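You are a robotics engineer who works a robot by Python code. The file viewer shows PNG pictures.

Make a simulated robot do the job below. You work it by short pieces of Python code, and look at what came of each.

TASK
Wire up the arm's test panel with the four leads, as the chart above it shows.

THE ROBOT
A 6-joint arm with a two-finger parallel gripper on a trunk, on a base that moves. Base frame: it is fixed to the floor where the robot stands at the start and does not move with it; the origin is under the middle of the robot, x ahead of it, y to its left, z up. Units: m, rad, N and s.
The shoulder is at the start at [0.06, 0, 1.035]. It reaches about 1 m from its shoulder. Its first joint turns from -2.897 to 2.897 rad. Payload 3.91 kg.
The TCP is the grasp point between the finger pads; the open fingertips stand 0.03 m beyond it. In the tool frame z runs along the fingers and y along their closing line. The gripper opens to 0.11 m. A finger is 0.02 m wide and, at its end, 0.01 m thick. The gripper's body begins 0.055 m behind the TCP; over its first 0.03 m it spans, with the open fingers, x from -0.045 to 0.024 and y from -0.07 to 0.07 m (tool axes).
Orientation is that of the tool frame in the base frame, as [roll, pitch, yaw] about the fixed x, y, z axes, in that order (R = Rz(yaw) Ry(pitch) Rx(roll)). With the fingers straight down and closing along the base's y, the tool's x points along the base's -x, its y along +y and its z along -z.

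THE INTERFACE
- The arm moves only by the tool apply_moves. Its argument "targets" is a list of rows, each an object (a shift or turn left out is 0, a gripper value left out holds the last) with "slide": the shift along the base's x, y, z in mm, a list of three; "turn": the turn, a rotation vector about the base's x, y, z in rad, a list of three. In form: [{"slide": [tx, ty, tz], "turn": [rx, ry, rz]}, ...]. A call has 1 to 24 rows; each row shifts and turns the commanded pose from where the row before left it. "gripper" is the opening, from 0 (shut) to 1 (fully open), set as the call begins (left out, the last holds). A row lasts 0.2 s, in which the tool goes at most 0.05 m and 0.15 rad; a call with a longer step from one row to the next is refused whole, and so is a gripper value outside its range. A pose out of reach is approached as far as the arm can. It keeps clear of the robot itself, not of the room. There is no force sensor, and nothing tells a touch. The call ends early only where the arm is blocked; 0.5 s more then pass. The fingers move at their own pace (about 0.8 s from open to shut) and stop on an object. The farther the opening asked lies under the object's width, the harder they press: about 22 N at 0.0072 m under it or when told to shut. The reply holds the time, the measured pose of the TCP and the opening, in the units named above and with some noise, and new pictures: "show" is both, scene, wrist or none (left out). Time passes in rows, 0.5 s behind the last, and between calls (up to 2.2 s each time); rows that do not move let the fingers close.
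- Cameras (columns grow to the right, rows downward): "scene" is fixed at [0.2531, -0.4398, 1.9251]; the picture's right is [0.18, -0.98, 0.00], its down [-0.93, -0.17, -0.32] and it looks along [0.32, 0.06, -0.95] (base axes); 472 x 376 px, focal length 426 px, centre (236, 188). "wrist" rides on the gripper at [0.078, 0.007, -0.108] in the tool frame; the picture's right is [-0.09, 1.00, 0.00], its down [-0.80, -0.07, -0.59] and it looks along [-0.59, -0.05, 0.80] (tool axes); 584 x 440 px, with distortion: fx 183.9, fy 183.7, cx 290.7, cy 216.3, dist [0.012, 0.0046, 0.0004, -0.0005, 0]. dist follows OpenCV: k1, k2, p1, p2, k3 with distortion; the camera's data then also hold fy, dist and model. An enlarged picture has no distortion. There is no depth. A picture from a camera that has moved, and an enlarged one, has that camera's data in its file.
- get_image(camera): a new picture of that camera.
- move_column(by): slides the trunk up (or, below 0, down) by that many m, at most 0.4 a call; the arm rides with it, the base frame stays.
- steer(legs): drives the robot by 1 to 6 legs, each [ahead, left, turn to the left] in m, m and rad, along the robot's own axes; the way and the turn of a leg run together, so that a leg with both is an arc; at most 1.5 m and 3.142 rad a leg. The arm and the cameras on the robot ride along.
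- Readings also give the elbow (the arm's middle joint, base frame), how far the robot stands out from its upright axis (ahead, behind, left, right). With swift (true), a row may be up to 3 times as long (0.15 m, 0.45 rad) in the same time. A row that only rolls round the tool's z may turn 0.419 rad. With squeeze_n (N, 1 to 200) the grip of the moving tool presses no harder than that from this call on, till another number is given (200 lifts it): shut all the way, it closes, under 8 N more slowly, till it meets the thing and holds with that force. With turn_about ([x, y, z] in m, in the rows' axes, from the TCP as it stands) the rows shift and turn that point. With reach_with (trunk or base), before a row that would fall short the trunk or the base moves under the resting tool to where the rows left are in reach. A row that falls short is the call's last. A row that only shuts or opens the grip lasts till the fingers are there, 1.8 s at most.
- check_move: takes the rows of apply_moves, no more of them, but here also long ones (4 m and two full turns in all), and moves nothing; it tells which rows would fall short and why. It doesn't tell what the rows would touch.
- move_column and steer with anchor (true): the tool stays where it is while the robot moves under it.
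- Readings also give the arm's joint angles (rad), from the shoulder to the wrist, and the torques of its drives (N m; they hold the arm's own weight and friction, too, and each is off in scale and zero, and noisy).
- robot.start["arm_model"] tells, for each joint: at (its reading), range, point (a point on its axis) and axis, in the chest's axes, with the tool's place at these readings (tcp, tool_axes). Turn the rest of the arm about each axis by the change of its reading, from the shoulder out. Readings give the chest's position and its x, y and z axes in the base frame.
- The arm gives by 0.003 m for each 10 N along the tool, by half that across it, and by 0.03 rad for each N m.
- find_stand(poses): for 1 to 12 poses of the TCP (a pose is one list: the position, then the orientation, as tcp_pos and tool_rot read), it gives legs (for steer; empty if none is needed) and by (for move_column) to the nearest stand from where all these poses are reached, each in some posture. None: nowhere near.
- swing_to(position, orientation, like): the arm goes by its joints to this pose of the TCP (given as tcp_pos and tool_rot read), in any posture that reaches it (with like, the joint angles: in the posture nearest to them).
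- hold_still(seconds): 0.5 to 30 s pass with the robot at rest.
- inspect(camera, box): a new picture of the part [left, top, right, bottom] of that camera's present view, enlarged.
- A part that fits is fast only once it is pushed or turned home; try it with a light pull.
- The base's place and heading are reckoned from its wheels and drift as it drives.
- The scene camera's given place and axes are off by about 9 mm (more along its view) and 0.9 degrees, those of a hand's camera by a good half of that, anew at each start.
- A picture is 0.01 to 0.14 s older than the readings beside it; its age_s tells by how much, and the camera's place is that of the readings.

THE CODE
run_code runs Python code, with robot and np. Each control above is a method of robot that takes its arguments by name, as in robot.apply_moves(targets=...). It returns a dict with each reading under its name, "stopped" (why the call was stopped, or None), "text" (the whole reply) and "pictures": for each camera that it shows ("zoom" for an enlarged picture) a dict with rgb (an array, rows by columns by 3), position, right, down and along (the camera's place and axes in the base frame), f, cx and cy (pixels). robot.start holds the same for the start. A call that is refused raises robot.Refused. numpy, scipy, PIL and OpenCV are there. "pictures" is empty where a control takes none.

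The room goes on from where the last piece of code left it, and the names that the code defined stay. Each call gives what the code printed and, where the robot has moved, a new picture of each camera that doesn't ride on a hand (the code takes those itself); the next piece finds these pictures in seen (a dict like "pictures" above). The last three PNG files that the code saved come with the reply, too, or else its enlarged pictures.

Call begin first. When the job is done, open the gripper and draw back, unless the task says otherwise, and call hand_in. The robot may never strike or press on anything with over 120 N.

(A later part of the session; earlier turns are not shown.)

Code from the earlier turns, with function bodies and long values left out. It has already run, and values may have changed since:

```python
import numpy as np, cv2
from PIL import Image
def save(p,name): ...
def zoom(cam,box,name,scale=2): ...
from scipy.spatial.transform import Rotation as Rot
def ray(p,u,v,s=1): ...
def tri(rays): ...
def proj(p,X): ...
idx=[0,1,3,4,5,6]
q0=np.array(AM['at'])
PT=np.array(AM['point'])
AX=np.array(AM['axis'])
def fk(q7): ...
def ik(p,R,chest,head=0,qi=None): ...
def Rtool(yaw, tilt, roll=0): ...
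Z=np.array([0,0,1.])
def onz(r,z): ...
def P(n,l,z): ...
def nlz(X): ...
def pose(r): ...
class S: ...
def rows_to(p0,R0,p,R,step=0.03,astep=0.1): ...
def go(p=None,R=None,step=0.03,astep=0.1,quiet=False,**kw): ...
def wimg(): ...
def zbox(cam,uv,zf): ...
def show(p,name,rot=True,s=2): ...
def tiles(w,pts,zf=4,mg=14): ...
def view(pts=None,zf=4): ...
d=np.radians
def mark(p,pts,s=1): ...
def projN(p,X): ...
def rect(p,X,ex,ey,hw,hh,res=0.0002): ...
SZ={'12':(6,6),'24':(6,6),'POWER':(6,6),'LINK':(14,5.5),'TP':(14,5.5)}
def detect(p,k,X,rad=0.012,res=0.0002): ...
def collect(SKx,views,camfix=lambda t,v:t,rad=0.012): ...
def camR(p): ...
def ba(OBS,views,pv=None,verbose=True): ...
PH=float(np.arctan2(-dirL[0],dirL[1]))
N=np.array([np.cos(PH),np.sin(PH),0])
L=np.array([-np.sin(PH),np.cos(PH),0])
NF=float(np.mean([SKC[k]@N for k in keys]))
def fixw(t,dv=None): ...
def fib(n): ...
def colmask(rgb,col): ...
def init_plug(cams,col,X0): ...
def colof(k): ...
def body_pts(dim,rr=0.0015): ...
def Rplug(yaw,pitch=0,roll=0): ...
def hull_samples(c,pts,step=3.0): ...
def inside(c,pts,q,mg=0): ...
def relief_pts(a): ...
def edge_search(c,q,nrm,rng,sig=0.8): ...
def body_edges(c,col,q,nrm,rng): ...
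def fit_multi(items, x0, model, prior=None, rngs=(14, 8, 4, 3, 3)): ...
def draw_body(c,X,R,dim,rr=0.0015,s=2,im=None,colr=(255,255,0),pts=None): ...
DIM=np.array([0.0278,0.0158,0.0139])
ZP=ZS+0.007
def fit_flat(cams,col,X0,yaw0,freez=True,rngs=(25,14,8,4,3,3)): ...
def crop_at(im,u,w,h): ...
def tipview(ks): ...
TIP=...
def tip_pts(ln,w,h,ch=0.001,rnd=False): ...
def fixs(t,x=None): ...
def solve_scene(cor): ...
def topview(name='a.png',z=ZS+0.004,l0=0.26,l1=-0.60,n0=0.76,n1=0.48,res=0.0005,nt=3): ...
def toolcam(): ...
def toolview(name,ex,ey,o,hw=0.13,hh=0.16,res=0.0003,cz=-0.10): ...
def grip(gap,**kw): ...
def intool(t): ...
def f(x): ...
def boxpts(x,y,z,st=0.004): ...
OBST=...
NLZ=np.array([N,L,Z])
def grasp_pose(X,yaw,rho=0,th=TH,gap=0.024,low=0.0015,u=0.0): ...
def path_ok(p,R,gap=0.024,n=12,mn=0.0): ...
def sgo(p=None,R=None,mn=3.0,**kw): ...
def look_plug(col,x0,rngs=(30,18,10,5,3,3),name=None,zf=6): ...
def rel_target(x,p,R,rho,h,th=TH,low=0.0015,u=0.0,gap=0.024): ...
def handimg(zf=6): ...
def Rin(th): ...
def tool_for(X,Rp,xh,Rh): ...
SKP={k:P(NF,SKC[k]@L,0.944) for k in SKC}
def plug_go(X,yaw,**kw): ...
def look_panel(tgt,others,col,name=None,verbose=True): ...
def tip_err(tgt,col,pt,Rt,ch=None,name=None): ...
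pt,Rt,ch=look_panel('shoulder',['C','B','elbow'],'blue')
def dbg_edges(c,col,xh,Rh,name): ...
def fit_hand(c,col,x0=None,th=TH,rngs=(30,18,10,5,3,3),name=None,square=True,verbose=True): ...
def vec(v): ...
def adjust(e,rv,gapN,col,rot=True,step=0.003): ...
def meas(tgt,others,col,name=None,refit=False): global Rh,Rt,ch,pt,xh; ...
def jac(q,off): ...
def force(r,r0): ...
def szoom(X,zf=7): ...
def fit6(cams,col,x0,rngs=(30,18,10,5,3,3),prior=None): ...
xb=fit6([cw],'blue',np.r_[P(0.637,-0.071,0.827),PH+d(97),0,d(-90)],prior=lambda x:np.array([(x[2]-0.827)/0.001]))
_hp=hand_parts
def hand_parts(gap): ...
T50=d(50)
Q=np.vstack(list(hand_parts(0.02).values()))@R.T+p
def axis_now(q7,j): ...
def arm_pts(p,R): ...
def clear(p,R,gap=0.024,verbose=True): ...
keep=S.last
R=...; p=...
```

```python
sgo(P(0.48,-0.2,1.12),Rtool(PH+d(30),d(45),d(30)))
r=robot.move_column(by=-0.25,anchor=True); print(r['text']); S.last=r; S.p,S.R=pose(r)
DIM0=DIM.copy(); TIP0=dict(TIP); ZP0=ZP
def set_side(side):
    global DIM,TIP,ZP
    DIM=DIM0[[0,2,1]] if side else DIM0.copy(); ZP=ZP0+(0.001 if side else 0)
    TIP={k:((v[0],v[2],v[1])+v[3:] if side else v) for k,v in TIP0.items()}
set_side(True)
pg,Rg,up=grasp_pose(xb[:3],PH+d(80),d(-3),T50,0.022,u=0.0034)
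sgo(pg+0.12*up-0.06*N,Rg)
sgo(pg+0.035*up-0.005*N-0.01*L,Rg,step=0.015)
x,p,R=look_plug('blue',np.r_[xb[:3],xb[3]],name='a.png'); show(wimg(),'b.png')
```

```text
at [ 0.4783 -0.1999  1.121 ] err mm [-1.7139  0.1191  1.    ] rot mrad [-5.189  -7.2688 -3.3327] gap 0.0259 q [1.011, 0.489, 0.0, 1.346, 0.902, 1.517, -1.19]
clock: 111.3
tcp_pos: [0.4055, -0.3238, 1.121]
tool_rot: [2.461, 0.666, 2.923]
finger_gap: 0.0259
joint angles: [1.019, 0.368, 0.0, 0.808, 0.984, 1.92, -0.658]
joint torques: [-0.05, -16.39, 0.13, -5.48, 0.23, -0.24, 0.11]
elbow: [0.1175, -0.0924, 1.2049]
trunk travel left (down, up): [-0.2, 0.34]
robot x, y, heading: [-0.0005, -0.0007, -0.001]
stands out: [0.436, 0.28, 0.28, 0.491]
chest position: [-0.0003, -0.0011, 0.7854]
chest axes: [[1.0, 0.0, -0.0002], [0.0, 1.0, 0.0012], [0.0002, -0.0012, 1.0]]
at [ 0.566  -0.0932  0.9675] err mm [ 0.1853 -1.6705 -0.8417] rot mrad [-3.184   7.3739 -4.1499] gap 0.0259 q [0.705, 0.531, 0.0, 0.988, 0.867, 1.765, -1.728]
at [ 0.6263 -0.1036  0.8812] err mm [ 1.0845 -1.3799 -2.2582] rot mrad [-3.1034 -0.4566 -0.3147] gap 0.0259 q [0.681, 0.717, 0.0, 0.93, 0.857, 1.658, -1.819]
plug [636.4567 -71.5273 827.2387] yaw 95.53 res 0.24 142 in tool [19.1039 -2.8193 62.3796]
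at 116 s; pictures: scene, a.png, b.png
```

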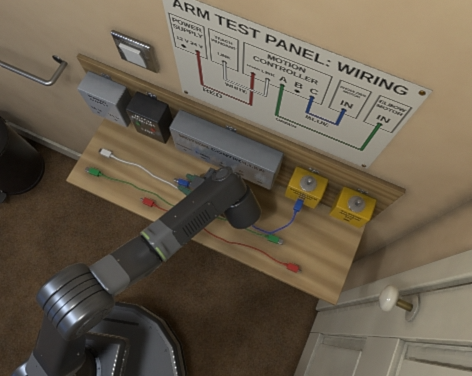

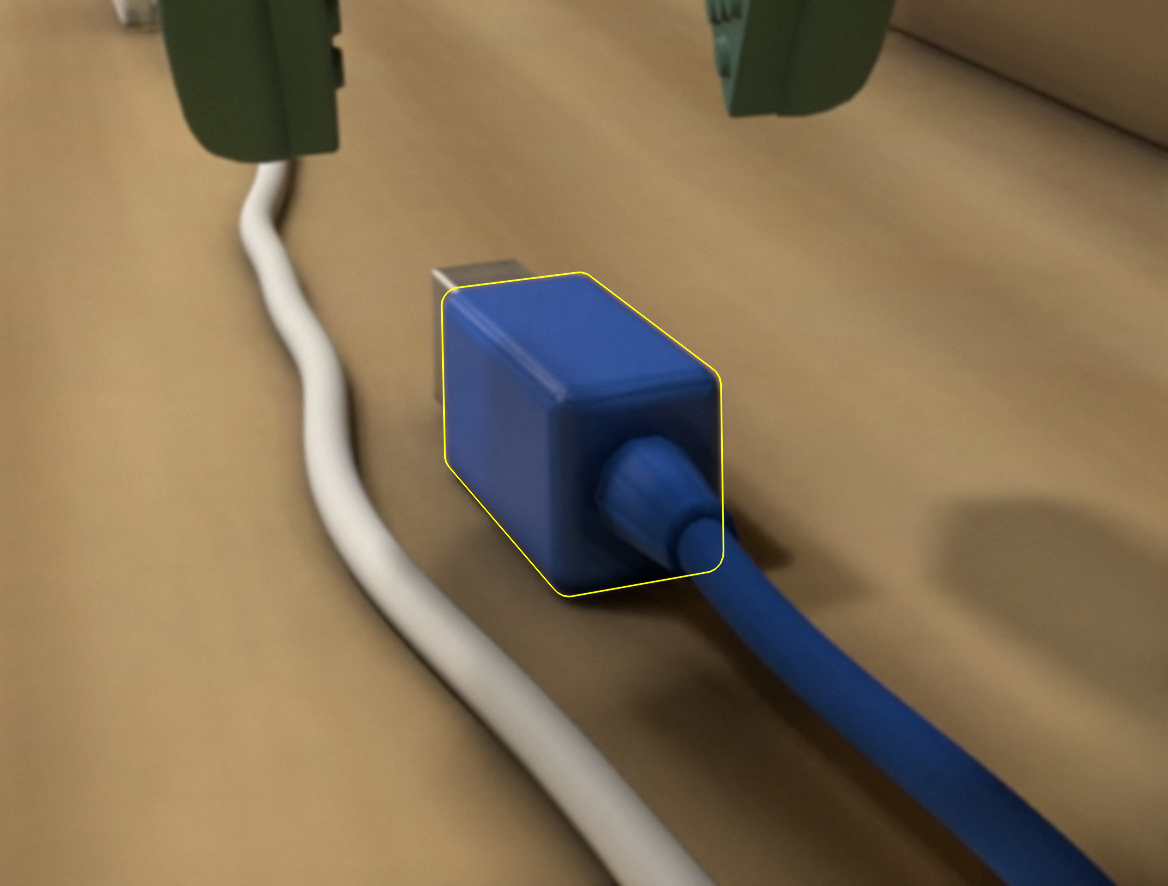

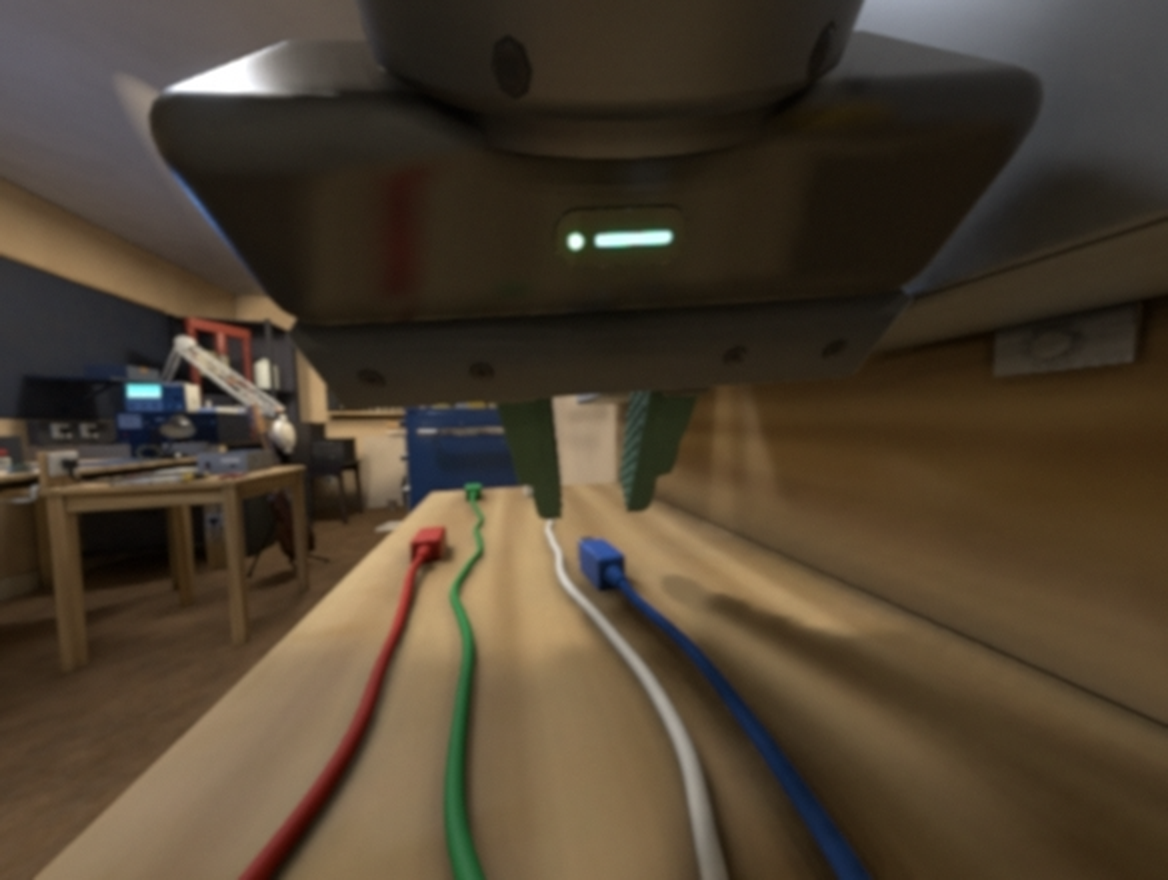

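```python
grip(0.012)
xt=x.copy(); xt[:3]-=0.027*Rplug(x[3])[:,0]; xt[3]=PH+d(79)
a,B=rel_target(xt,p,R,d(-3),0.012,T50,0.002,0.0034,0.022); clear(a,B,0.022); go(a,B,step=0.008)
x,p,R=look_plug('blue',x,name='a.png',rngs=(12,8,5,3,3))
xt=x.copy(); xt[:3]-=0.027*Rplug(x[3])[:,0]; xt[3]=PH+d(79)
a,B=rel_target(xt,p,R,d(-3),0.0,T50,0.002,0.0034,0.022); clear(a,S.R,0.022); r=go(a,S.R,step=0.003); print(r['joint torques'])
x,p,R=look_plug('blue',x,name='b.png',rngs=(12,8,5,3,3))
xt=x.copy(); xt[3]=PH+d(79); rel_target(xt,p,R,d(-3),0.0,T50,0.002,0.0034,0.022);
```

```text
gap 0.0121 None
to go mm [  9.1767 -11.8636 -20.5228] mrad [  0.4232   0.8721 -14.5053]
[(3.6, 'hous', 'boxes'), (4.8, 'rail', 'boxes'), (15.9, 'fing', 'shelf'), (16.8, 'arm', 'boxes')] [ 0.69  0.76  0.92  0.86  1.64 -1.83]
at [ 0.6341 -0.1162  0.8625] err mm [-0.2577 -2.0491 -0.4355] rot mrad [-4.1232  2.0454  4.0117] gap 0.0121 q [0.693, 0.761, 0.0, 0.911, 0.855, 1.646, -1.838]
plug [636.7403 -74.8405 827.5577] yaw 94.84 res 0.3 82 in tool [-1.3132  6.7666 55.5652]
to go mm [  0.5958  -2.3242 -12.9774] mrad [-0.8878 -1.5777 -7.8934]
[(2.9, 'fing', 'shelf'), (3.0, 'hous', 'boxes'), (7.6, 'rail', 'boxes'), (9.3, 'arm', 'boxes')] [ 0.69  0.77  0.93  0.86  1.63 -1.86]
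at [ 0.6368 -0.1173  0.8509] err mm [ 1.8517 -0.8258  0.942 ] rot mrad [-0.3185  0.2588  2.4845] gap 0.0121 q [0.695, 0.778, 0.0, 0.918, 0.853, 1.634, -1.857]
[-0.92, -23.38, 0.17, -4.66, -0.11, -0.15, 0.04]
plug [637.5181 -73.9655 827.4034] yaw 95.14 res 0.03 42 in tool [-11.7355   7.728   48.235 ]
to go mm [-2.9642 25.9431 -0.316 ] mrad [-1.5601 -1.6492 -5.7507]
at 119 s; pictures: scene, a.png, b.png
```

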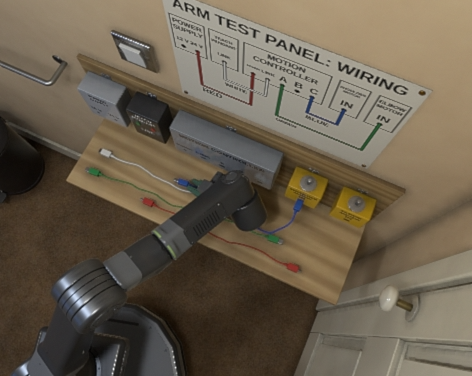

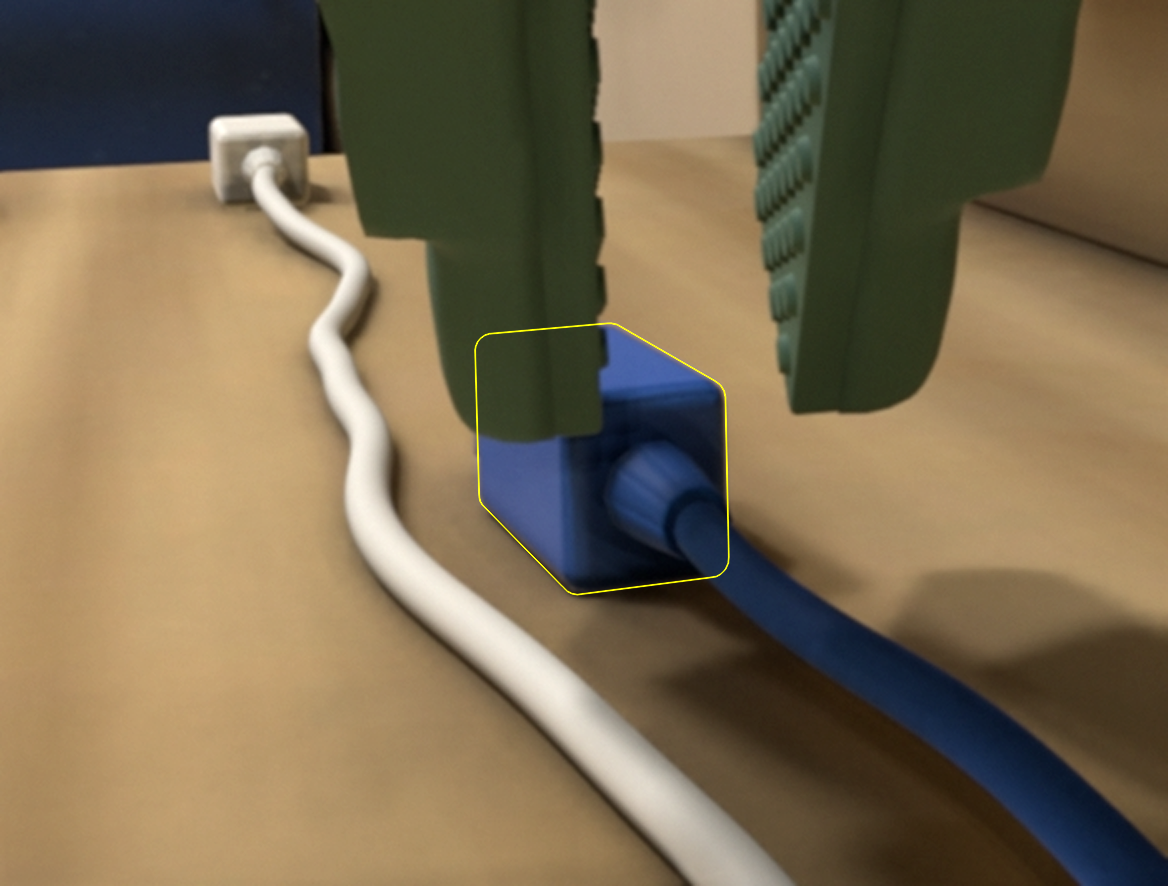

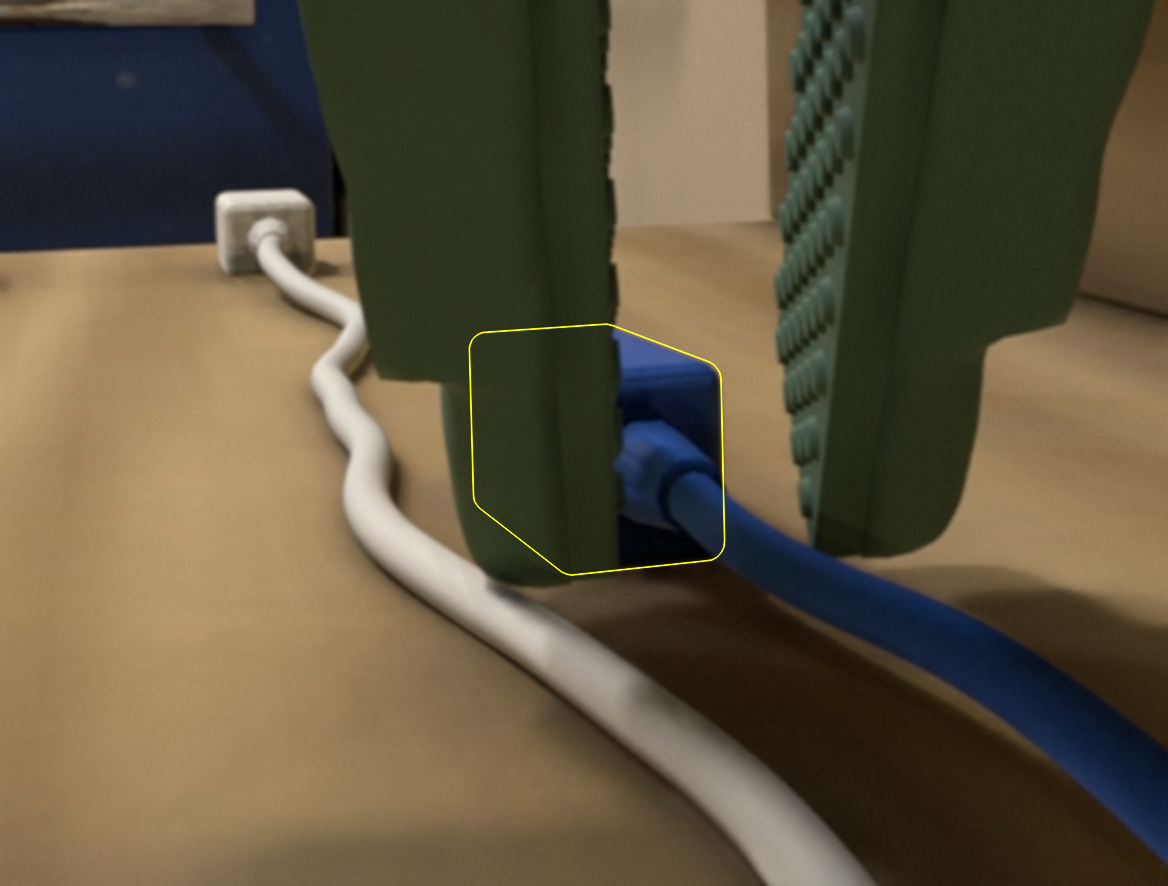

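```python
r=go(S.p-0.001*Z-0.0015*N,step=0.002); print(r['joint torques'])
r=grip(0.025); print(r['joint torques'])
x,p,R=look_plug('blue',x,name='a.png',rngs=(12,8,5,3,3))
xt=x.copy(); xt[3]=PH+d(79); a,B=rel_target(xt,p,R,d(-3),0.0,T50,0.0012,0.0034,0.022)
r=go(a-0.008*Rplug(x[3])[:,0],S.R,step=0.004); print(r['joint torques'])
x,p,R=look_plug('blue',x,name='b.png',rngs=(12,8,5,3,3))
xt=x.copy(); xt[3]=PH+d(81); a,B=rel_target(xt,p,R,d(-3),0.0,T50,0.0012,0.0034,0.022)
```

```text
at [ 0.634  -0.1182  0.8507] err mm [ 0.4939 -1.7441  1.742 ] rot mrad [-0.4802 -1.0192  2.9544] gap 0.0113 q [0.696, 0.777, 0.0, 0.923, 0.855, 1.63, -1.861]
[0.04, -22.1, 0.14, -2.83, -0.53, 0.7, -0.02]
gap 0.0246 None
[-0.08, -21.82, 0.13, -2.35, -0.8, 0.76, -0.05]
plug [636.6972 -74.8826 828.8387] yaw 95.33 res 0.24 74 in tool [-12.0402   7.5939  48.6347]
to go mm [-2.4669 26.3608 -1.1972] mrad [ 0.0595  2.1893 -2.5682]
at [ 0.6311 -0.1023  0.851 ] err mm [-0.6554 -4.2172  3.2392] rot mrad [-5.0278  2.8234  0.7744] gap 0.025 q [0.672, 0.752, 0.0, 0.962, 0.853, 1.6, -1.852]
[-3.13, -21.22, 0.16, -2.55, 0.0, 0.3, -0.03]
plug [637.1052 -73.879  827.2585] yaw 94.81 res 0.22 140 in tool [-2.3432  1.1343 37.6434]
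to go mm [ 1.6324 10.5294 -1.3485] mrad [ 3.6233 -3.1155 30.9008]
at 122 s; pictures: scene, a.png, b.png
```

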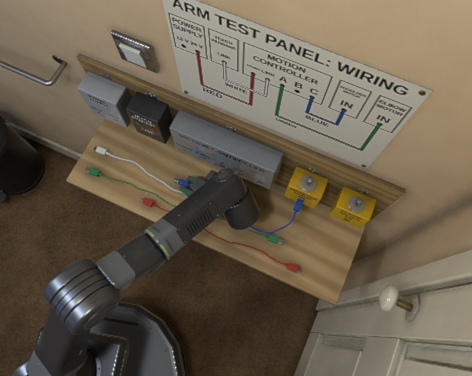

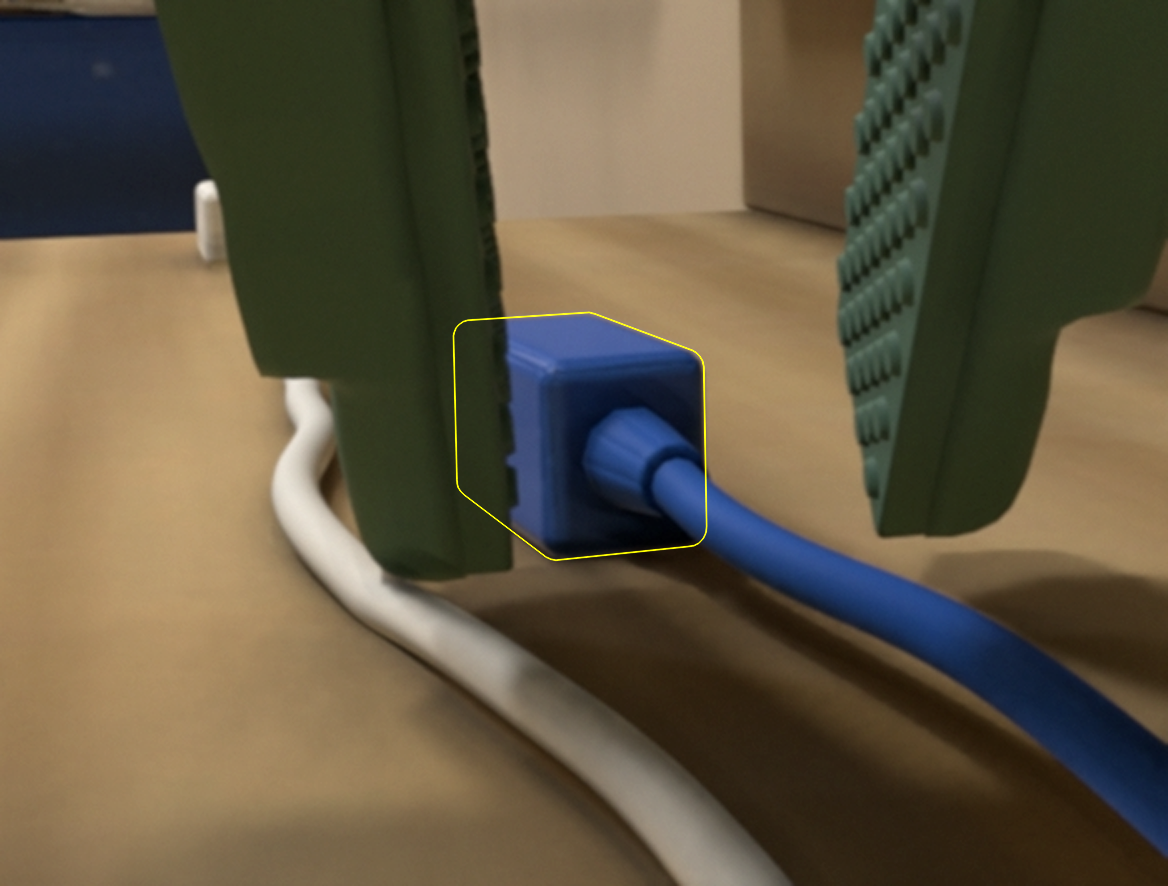

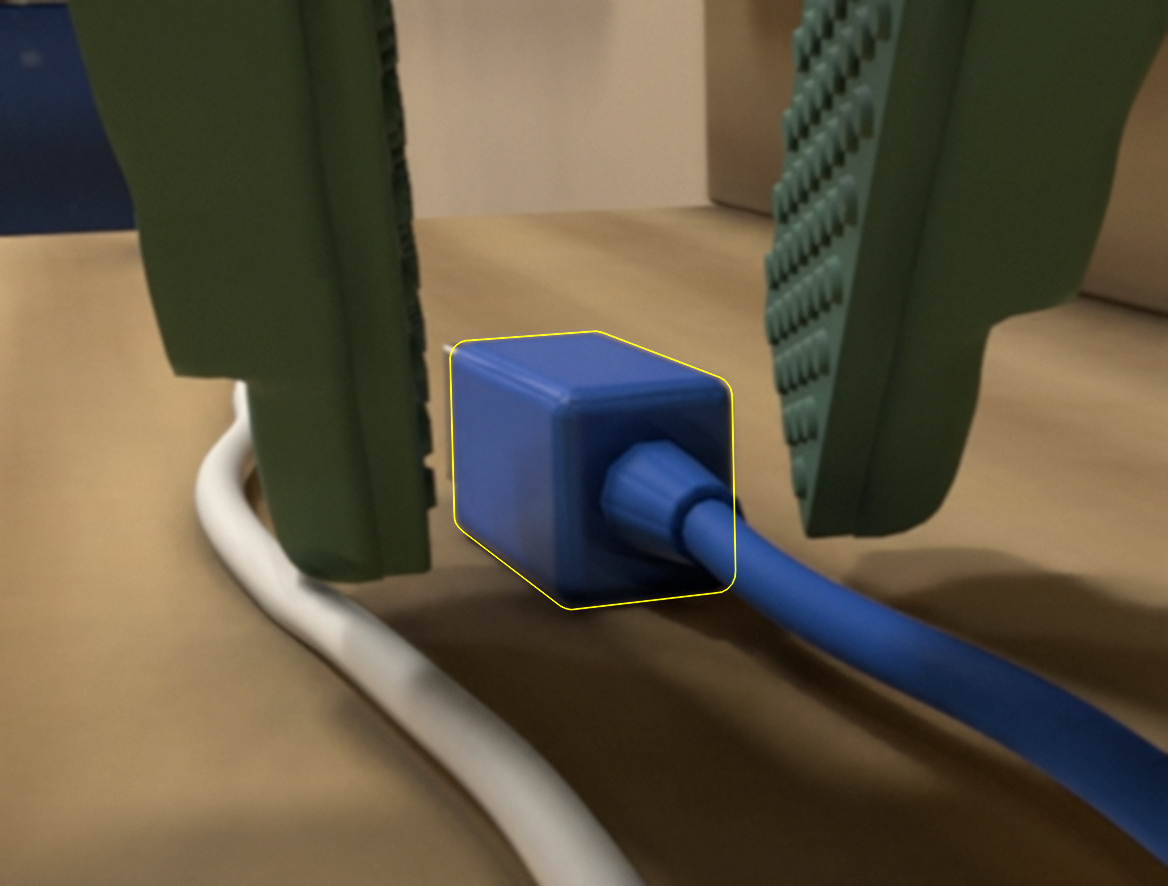

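```python
r=go(S.p+0.0042*Z-0.002*L,step=0.002); print(r['joint torques'])
x,p,R=look_plug('blue',x,rngs=(12,8,5,3,3))
xt=x.copy(); xt[3]=PH+d(80); a,B=rel_target(xt,p,R,d(-3),0.0035,T50,0.0012,0.0034,0.022)
r=go(a,B,step=0.004); print(r['joint torques'])
grip(0.0175)
x,p,R=look_plug('blue',x-[0,0,0,d(5)],name='a.png',rngs=(18,12,8,5,3,3))
xt=x.copy(); xt[3]=PH+d(80); a,B=rel_target(xt,p,R,d(-3),0.0,T50,0.0012,0.0034,0.018)
```

```text
at [ 0.6317 -0.1016  0.8514] err mm [-0.023  -1.5172 -0.5608] rot mrad [-5.1944  1.5398  0.2475] gap 0.0255 q [0.67, 0.75, 0.0, 0.96, 0.853, 1.602, -1.85]
[-0.13, -24.99, 0.13, -4.6, 0.16, 0.21, 0.02]
plug [636.9416 -73.8166 827.0756] yaw 94.8 res 0.25 140 in tool [-0.666   1.8347 37.5649]
to go mm [0.3343 9.6297 0.8949] mrad [ 3.4707 -1.478  14.0486]
at [ 0.6327 -0.091   0.8548] err mm [ 0.5842 -0.5845  1.9443] rot mrad [-10.7502   2.5348  -5.5682] gap 0.0255 q [0.656, 0.744, 0.0, 0.967, 0.855, 1.597, -1.847]
[-0.41, -24.61, 0.1, -4.67, 0.12, 0.23, 0.08]
gap 0.0173 None
plug [636.3011 -71.712  827.9409] yaw 90.29 res 0.16 77 in tool [ 5.2576  1.0315 32.904 ]
to go mm [-0.2223  2.2314 -4.1696] mrad [ 2.8529 -3.1035  5.4754]
at 125 s; pictures: scene, a.png
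```

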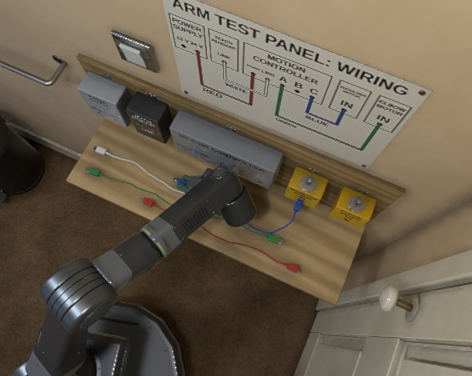

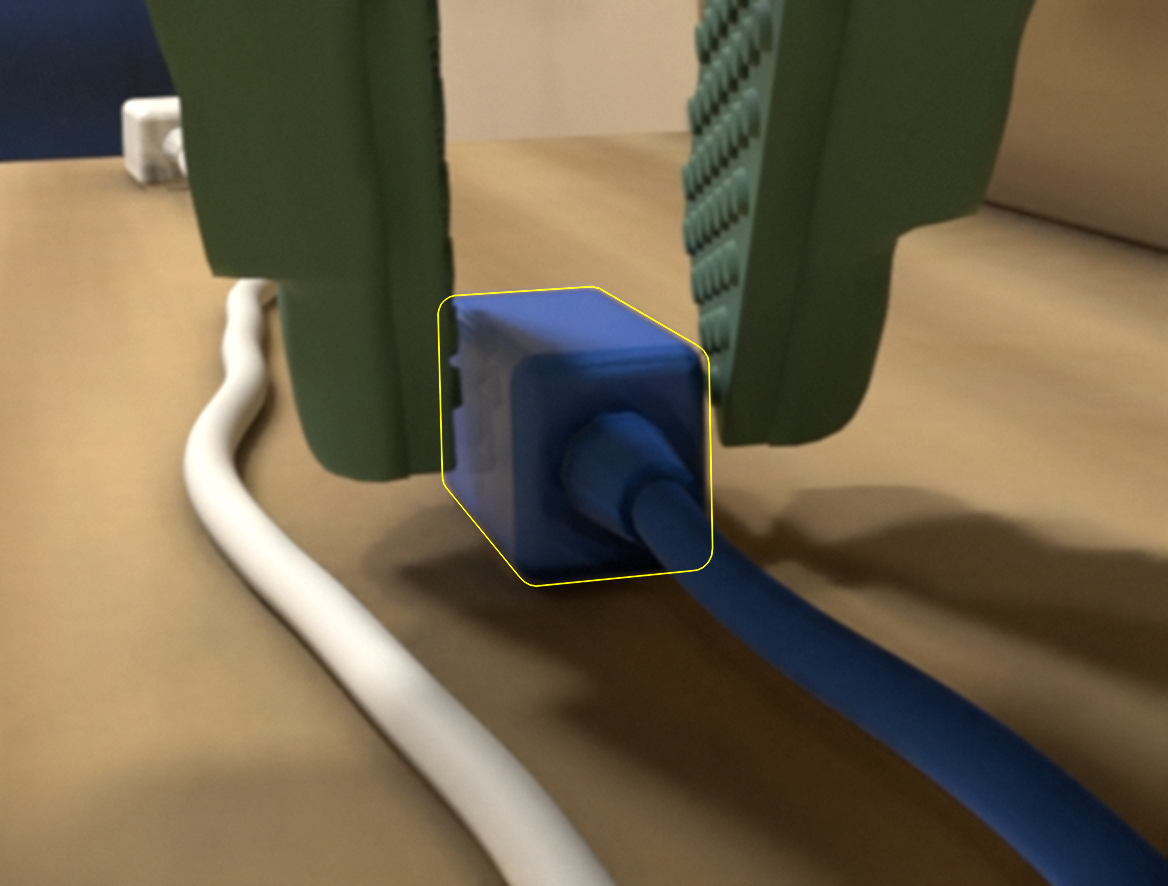

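```python
r=go(a-0.001*L,S.R,step=0.002); print(r['joint torques'])
x,p,R=look_plug('blue',x,name='a.png',rngs=(12,8,5,3,3))
xt=x.copy(); xt[3]=PH+d(80); rel_target(xt,p,R,d(-3),0.0,T50,0.0012,0.0034,0.018)
r=grip(0.0); print(r['joint torques']); r=go(S.p+0.014*Z-0.004*N,step=0.004)
c=handimg(); xh,Rh=fit_hand(c,'blue',np.array([0.003,0,0.028,0,0,0]),th=T50,name='b.png')
```

```text
at [ 0.6318 -0.0908  0.8483] err mm [-0.0725 -1.6504 -0.3861] rot mrad [-7.618   3.4722 -6.0364] gap 0.0173 q [0.654, 0.747, 0.0, 0.976, 0.855, 1.59, -1.854]
[-0.87, -24.01, 0.13, -4.55, 0.1, 0.25, 0.03]
plug [635.8728 -70.8886 826.2454] yaw 90.01 res 0.07 72 in tool [ 3.031   0.9135 29.7623]
to go mm [-0.4415  1.3162 -0.4173] mrad [ 1.9786 -1.8497  5.1174]
gap 0.0129 None
[-0.94, -24.35, 0.09, -4.89, 0.06, 0.21, 0.1]
at [ 0.6292 -0.0908  0.8629] err mm [ 1.304  -1.5662  0.2139] rot mrad [-7.3201  6.0272 -1.9766] gap 0.0128 q [0.658, 0.728, 0.0, 0.97, 0.855, 1.609, -1.834]
in hand mm [-0.3  -0.13 32.01] roll,pitch,yaw deg [-0.67  0.28  0.72] res 0.2 91 tip [-17.55   0.21  52.78]
at 128 s; pictures: scene, a.png, b.png
```

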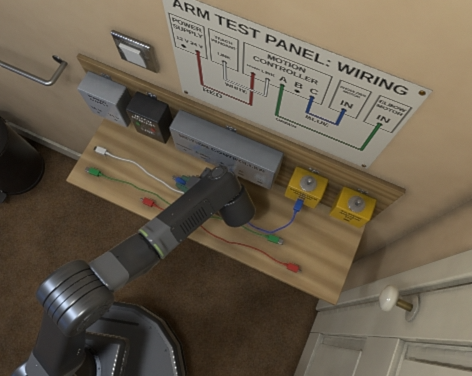

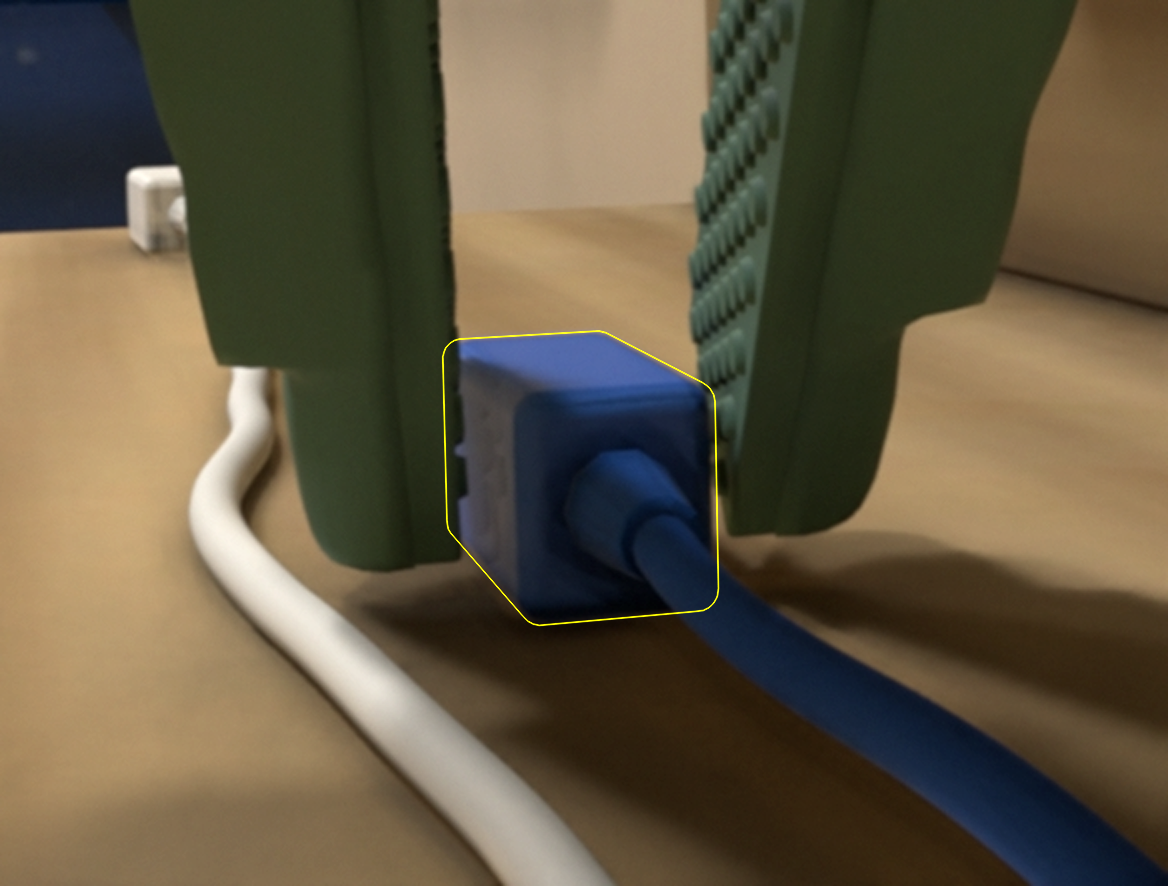

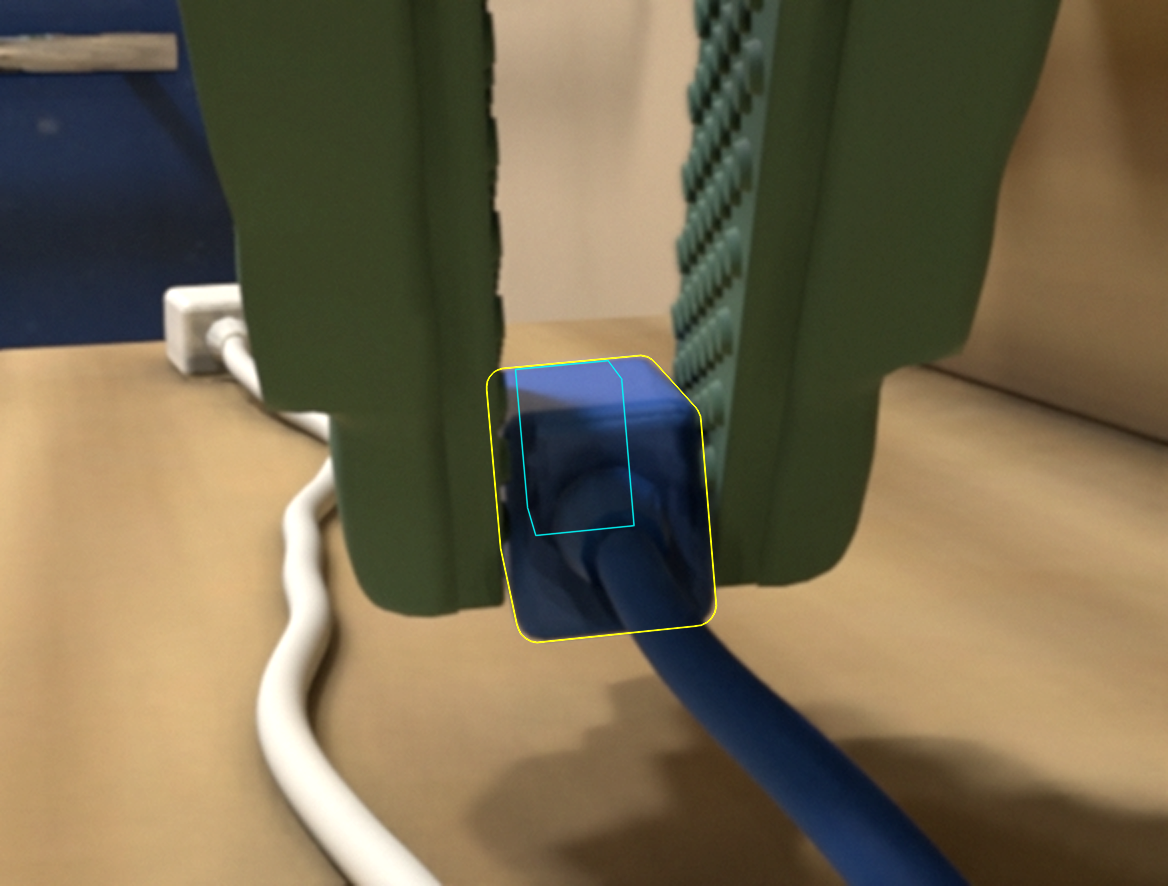

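```python
def plug_go(X,yaw,roll=0,**kw):
    a,B=tool_for(X,Rplug(yaw,0,roll),xh,Rh); return sgo(a,B,**kw)
plug_go(P(0.61,-0.09,0.885),PH+d(60),d(10),step=0.012,astep=0.08)
plug_go(P(0.605,-0.12,0.93),PH+d(25),d(45),step=0.012,astep=0.08)
plug_go(P(0.61,-0.18,0.944),PH,d(90),step=0.012,astep=0.08)
show(wimg(),'a.png')
```

```text
at [ 0.6007 -0.1154  0.905 ] err mm [ 0.2566 -2.2541  0.0409] rot mrad [ 0.1044  4.0391 -0.4248] gap 0.0129 q [0.728, 0.613, 0.0, 1.045, 0.885, 1.573, -1.44]
at [ 0.5875 -0.1444  0.9444] err mm [-1.0287 -1.1185 -0.0503] rot mrad [ 2.7293  3.9953 -0.4318] gap 0.0129 q [0.853, 0.541, 0.0, 1.124, 1.103, 1.504, -0.709]
at [ 0.5847 -0.2019  0.9447] err mm [-0.4802 -1.6618  0.4951] rot mrad [ 5.5389 -0.548   6.4168] gap 0.0129 q [1.04, 0.604, 0.0, 1.288, 1.606, 1.47, -0.307]
at 135 s; pictures: scene, a.png
```

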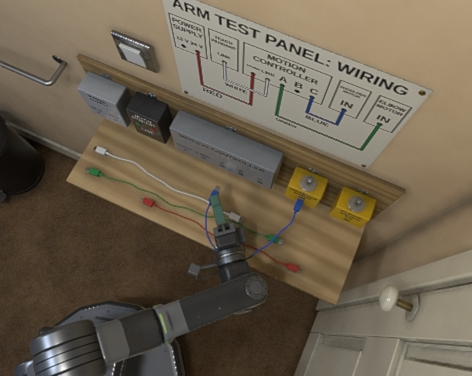

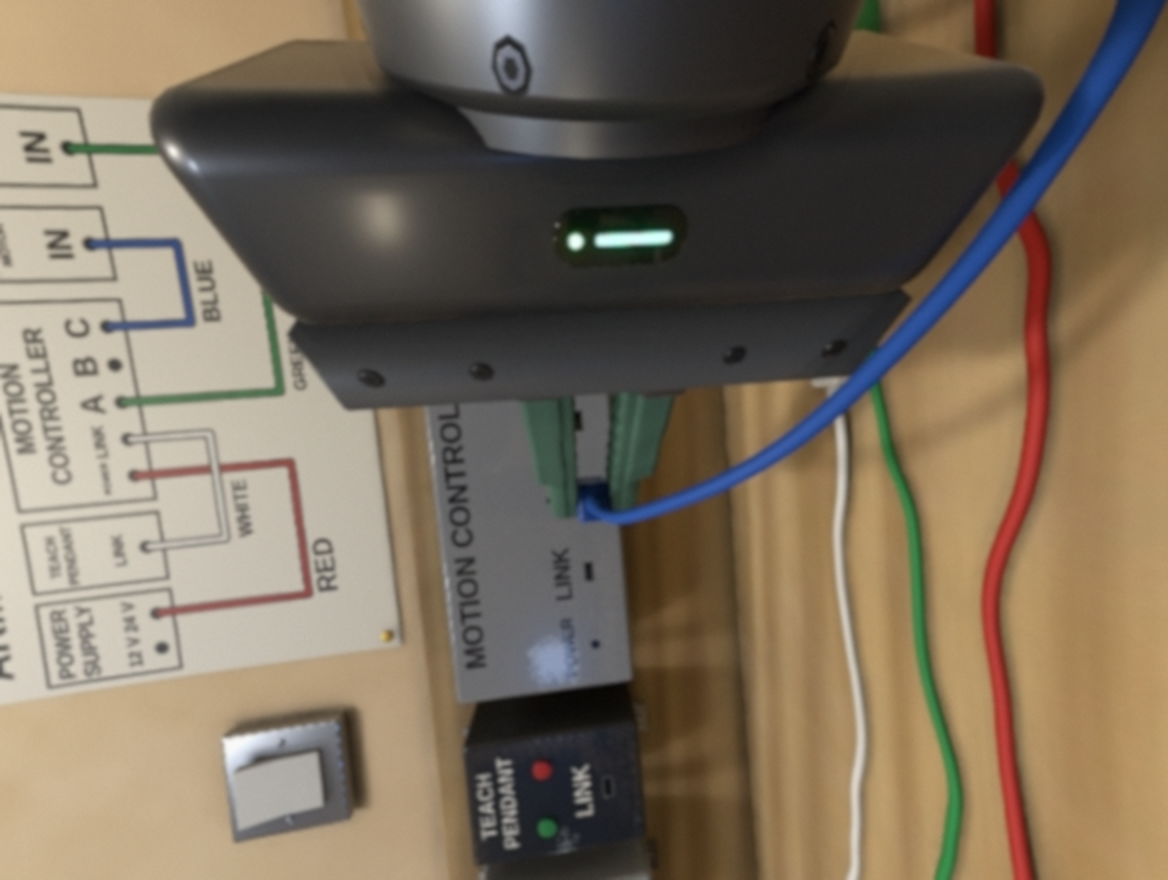

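```python
TROLL=d(90)
def tip_err(tgt,col,pt,Rt,ch=None,name=None):
    Rp=Rt@Rh; X=pt+Rt@xh[:3]; tip=X+Rp[:,0]*(0.014+TIP[col][0]); e=nlz(tip-SKP[tgt])
    rv=nlz(Rot.from_matrix(Rp@Rplug(PH,0,TROLL).T).as_rotvec())
    print('tip-socket (N,L,z) mm',np.round(e*1000,2),'roll,pitch,yaw mrad',np.round(rv*1000,1))
    if name:
        im=cv2.resize(ch['rgb'],None,fx=3,fy=3,interpolation=cv2.INTER_CUBIC); im=np.clip(im*1.6,0,255).astype(np.uint8); raw=im.copy()
        im=draw_body(ch,xh[:3],Rh,DIM,s=3,im=im); im=draw_body(ch,xh[:3],Rh,DIM,s=3,im=im,pts=tip_pts(*TIP[col]),colr=(0,255,255))
        cs=np.array([SKP[tgt]+a*L*SZ[tgt][0]/2000+b*Z*SZ[tgt][1]/2000 for a in(-1,1) for b in(-1,1)])
        im=draw_body(ch,np.zeros(3),np.eye(3),DIM,s=3,im=im,pts=(cs-pt)@Rt,colr=(255,0,255))
        u=projN(ch,xh[:3]+Rh[:,0]*0.012)*3
        Image.fromarray(np.hstack([np.rot90(crop_at(i,u,560,860),2) for i in (raw,im)])).save(name)
    return e,rv
THG=T50
def meas(tgt,others,col,name=None,refit=False):
    global xh,Rh,pt,Rt,ch
    pt,Rt,ch=look_panel(tgt,others,col)
    x_,R_=fit_hand(ch,col,xh,th=THG,rngs=(10,5,3,3))
    if refit: xh,Rh=x_,R_
    return tip_err(tgt,col,pt,Rt,ch,name)
plug_go(P(0.62,-0.235,0.944),PH,d(90),step=0.012)
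plug_go(SKP['C']-(0.027+0.022)*N,PH,d(90),step=0.01)
OT=['B','A','LINK']
e,rv=meas('C',OT,'blue','a.png',True); show(wimg(),'b.png')
show(szoom(P(0.6,-0.32,0.93),3.5),'c.png',rot=False)
```

```text
at [ 0.5941 -0.256   0.9437] err mm [-1.0954 -0.761  -0.5049] rot mrad [0.6713 0.5956 8.4929] gap 0.0129 q [1.096, 0.691, 0.0, 1.138, 1.581, 1.522, -0.241]
at [ 0.6091 -0.2913  0.9437] err mm [-1.1777 -2.1868 -0.5049] rot mrad [0.6713 0.5956 8.4929] gap 0.0128 q [1.117, 0.761, 0.0, 1.014, 1.576, 1.541, -0.187]
seen [('B', 12.8, 8.7), ('A', 12.7, 8.7), ('LINK', 13.2, 5.5)] res [-0.3  0.1 -0.1  0.2  0.3 -0.3] corr [-0.3077 -2.0897 -0.848 ] [ 1.314   0.5078 -0.3336]
in hand mm [-1.01 -0.12 33.49] roll,pitch,yaw deg [-1.02 -0.16  0.09] res 0.13 57 tip [-18.42  -0.08  54.13]
tip-socket (N,L,z) mm [-23.14  -3.57  -1.21] roll,pitch,yaw mrad [-5.3 13.  -0.5]
at 138 s; pictures: scene, a.png, b.png, c.png
```

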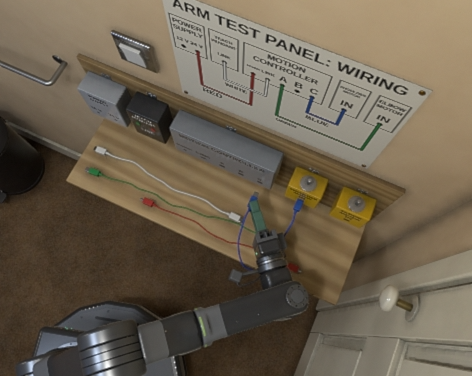

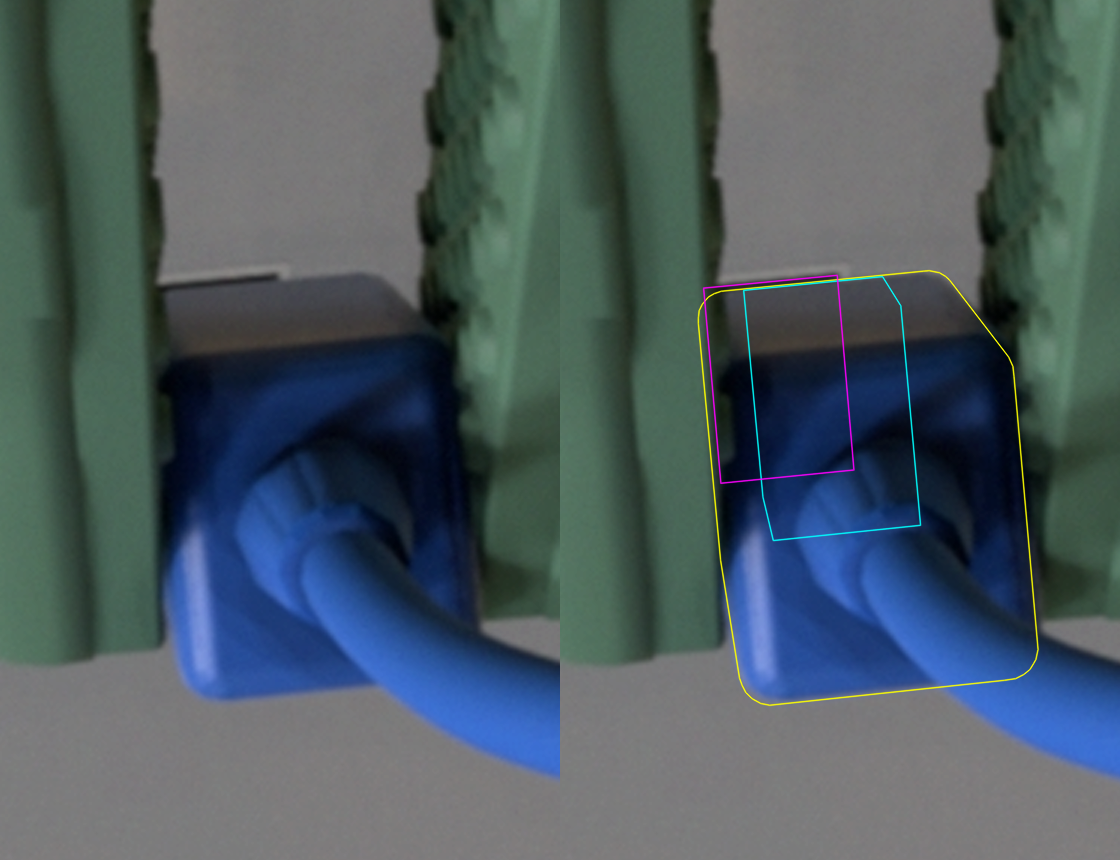

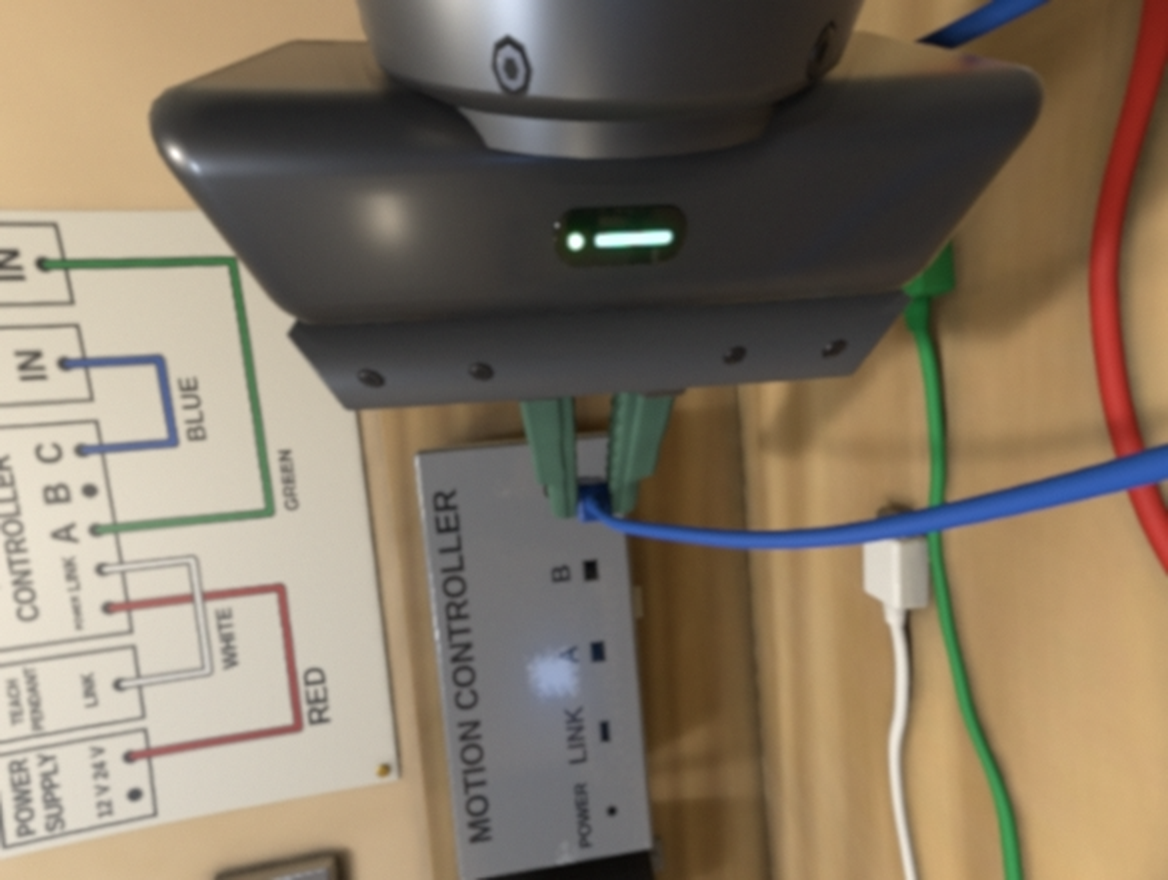

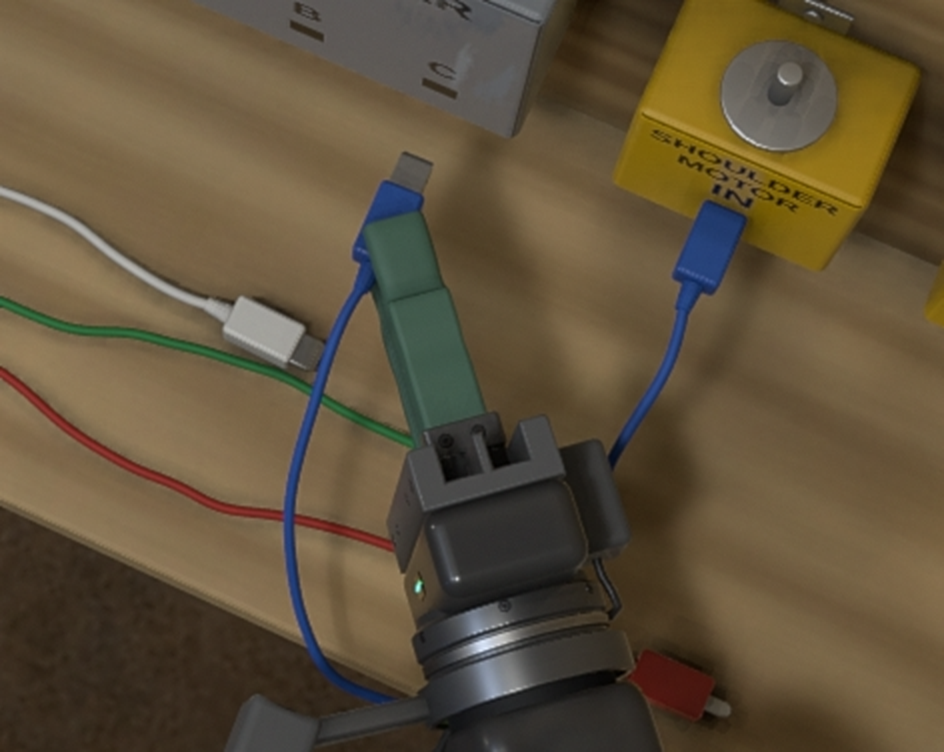

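```python
xh=np.r_[np.array([-0.5,-0.12,32.4])/1000,d(-0.8),d(0.15),d(0.4)]; Rh=Rin(T50)@Rplug(xh[5],xh[4],xh[3])
e,rv=tip_err('C','blue',pt,Rt)
adjust(e,rv,-0.010,'blue'); e,rv=meas('C',OT,'blue')
r0=adjust(e,rv,-0.004,'blue',False); e,rv=meas('C',OT,'blue','a.png')
def overhead(tgt,name,z=0.944):
    c=szoom(SKP[tgt]-0.015*N,7); im,G,ok=rect(c,P(NF-0.015,SKP[tgt]@L,z),-L,-N,0.03,0.035,0.0001); im=np.clip(im*1.6,0,255).astype(np.uint8)
    for xx in (240,360): 
        for y in range(0,700,20): cv2.line(im,(xx,y),(xx,y+3),(255,255,0),1)
    for xx in range(0,600,20): cv2.line(im,(xx,200),(xx+3,200),(255,255,0),1)
    Image.fromarray(im).save(name)
overhead('C','b.png',0.946)
```

```text
tip-socket (N,L,z) mm [-24.3   -3.74  -1.04] roll,pitch,yaw mrad [-1.4  7.6  4.8]
moved [14.21  3.99  0.62] tq [-1.14, -25.29, 0.07, -4.77, 0.92, 0.27, 0.09] gap 0.0128
seen [('B', 12.7, 8.7), ('A', 12.7, 8.7), ('LINK', 13.0, 5.4)] res [-0.2  0.   0.1  0.4  0.1 -0.3] corr [-0.4766 -1.6817 -2.1181] [ 0.2433  0.9118 -0.0009]
in hand mm [-0.88 -0.7  33.11] roll,pitch,yaw deg [-1.09 -0.59 -3.02] res 0.15 69 tip [-18.42  -2.12  53.58]
tip-socket (N,L,z) mm [-9.98 -0.19  0.06] roll,pitch,yaw mrad [ 4.1  1.1 -3.6]
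moved [ 5.98  0.19 -0.06] tq [-0.71, -25.2, 0.12, -4.74, 0.95, 0.32, 0.07] gap 0.0128
seen [('B', 12.7, 8.7), ('A', 12.8, 8.8), ('LINK', 13.2, 5.5)] res [ 0.2 -0.2 -0.2  0.8 -0.1 -0.5] corr [-0.2196 -2.4192 -0.494 ] [-0.8244  0.2707  0.1376]
in hand mm [-5.34 -0.67 41.3 ] roll,pitch,yaw deg [-1.52 -3.58 -2.19] res 0.29 66 tip [-23.94  -1.7   60.84]
tip-socket (N,L,z) mm [-3.82  0.23  0.25] roll,pitch,yaw mrad [ 4.1  1.3 -3.7]
at 140 s; pictures: scene, a.png, b.png
```

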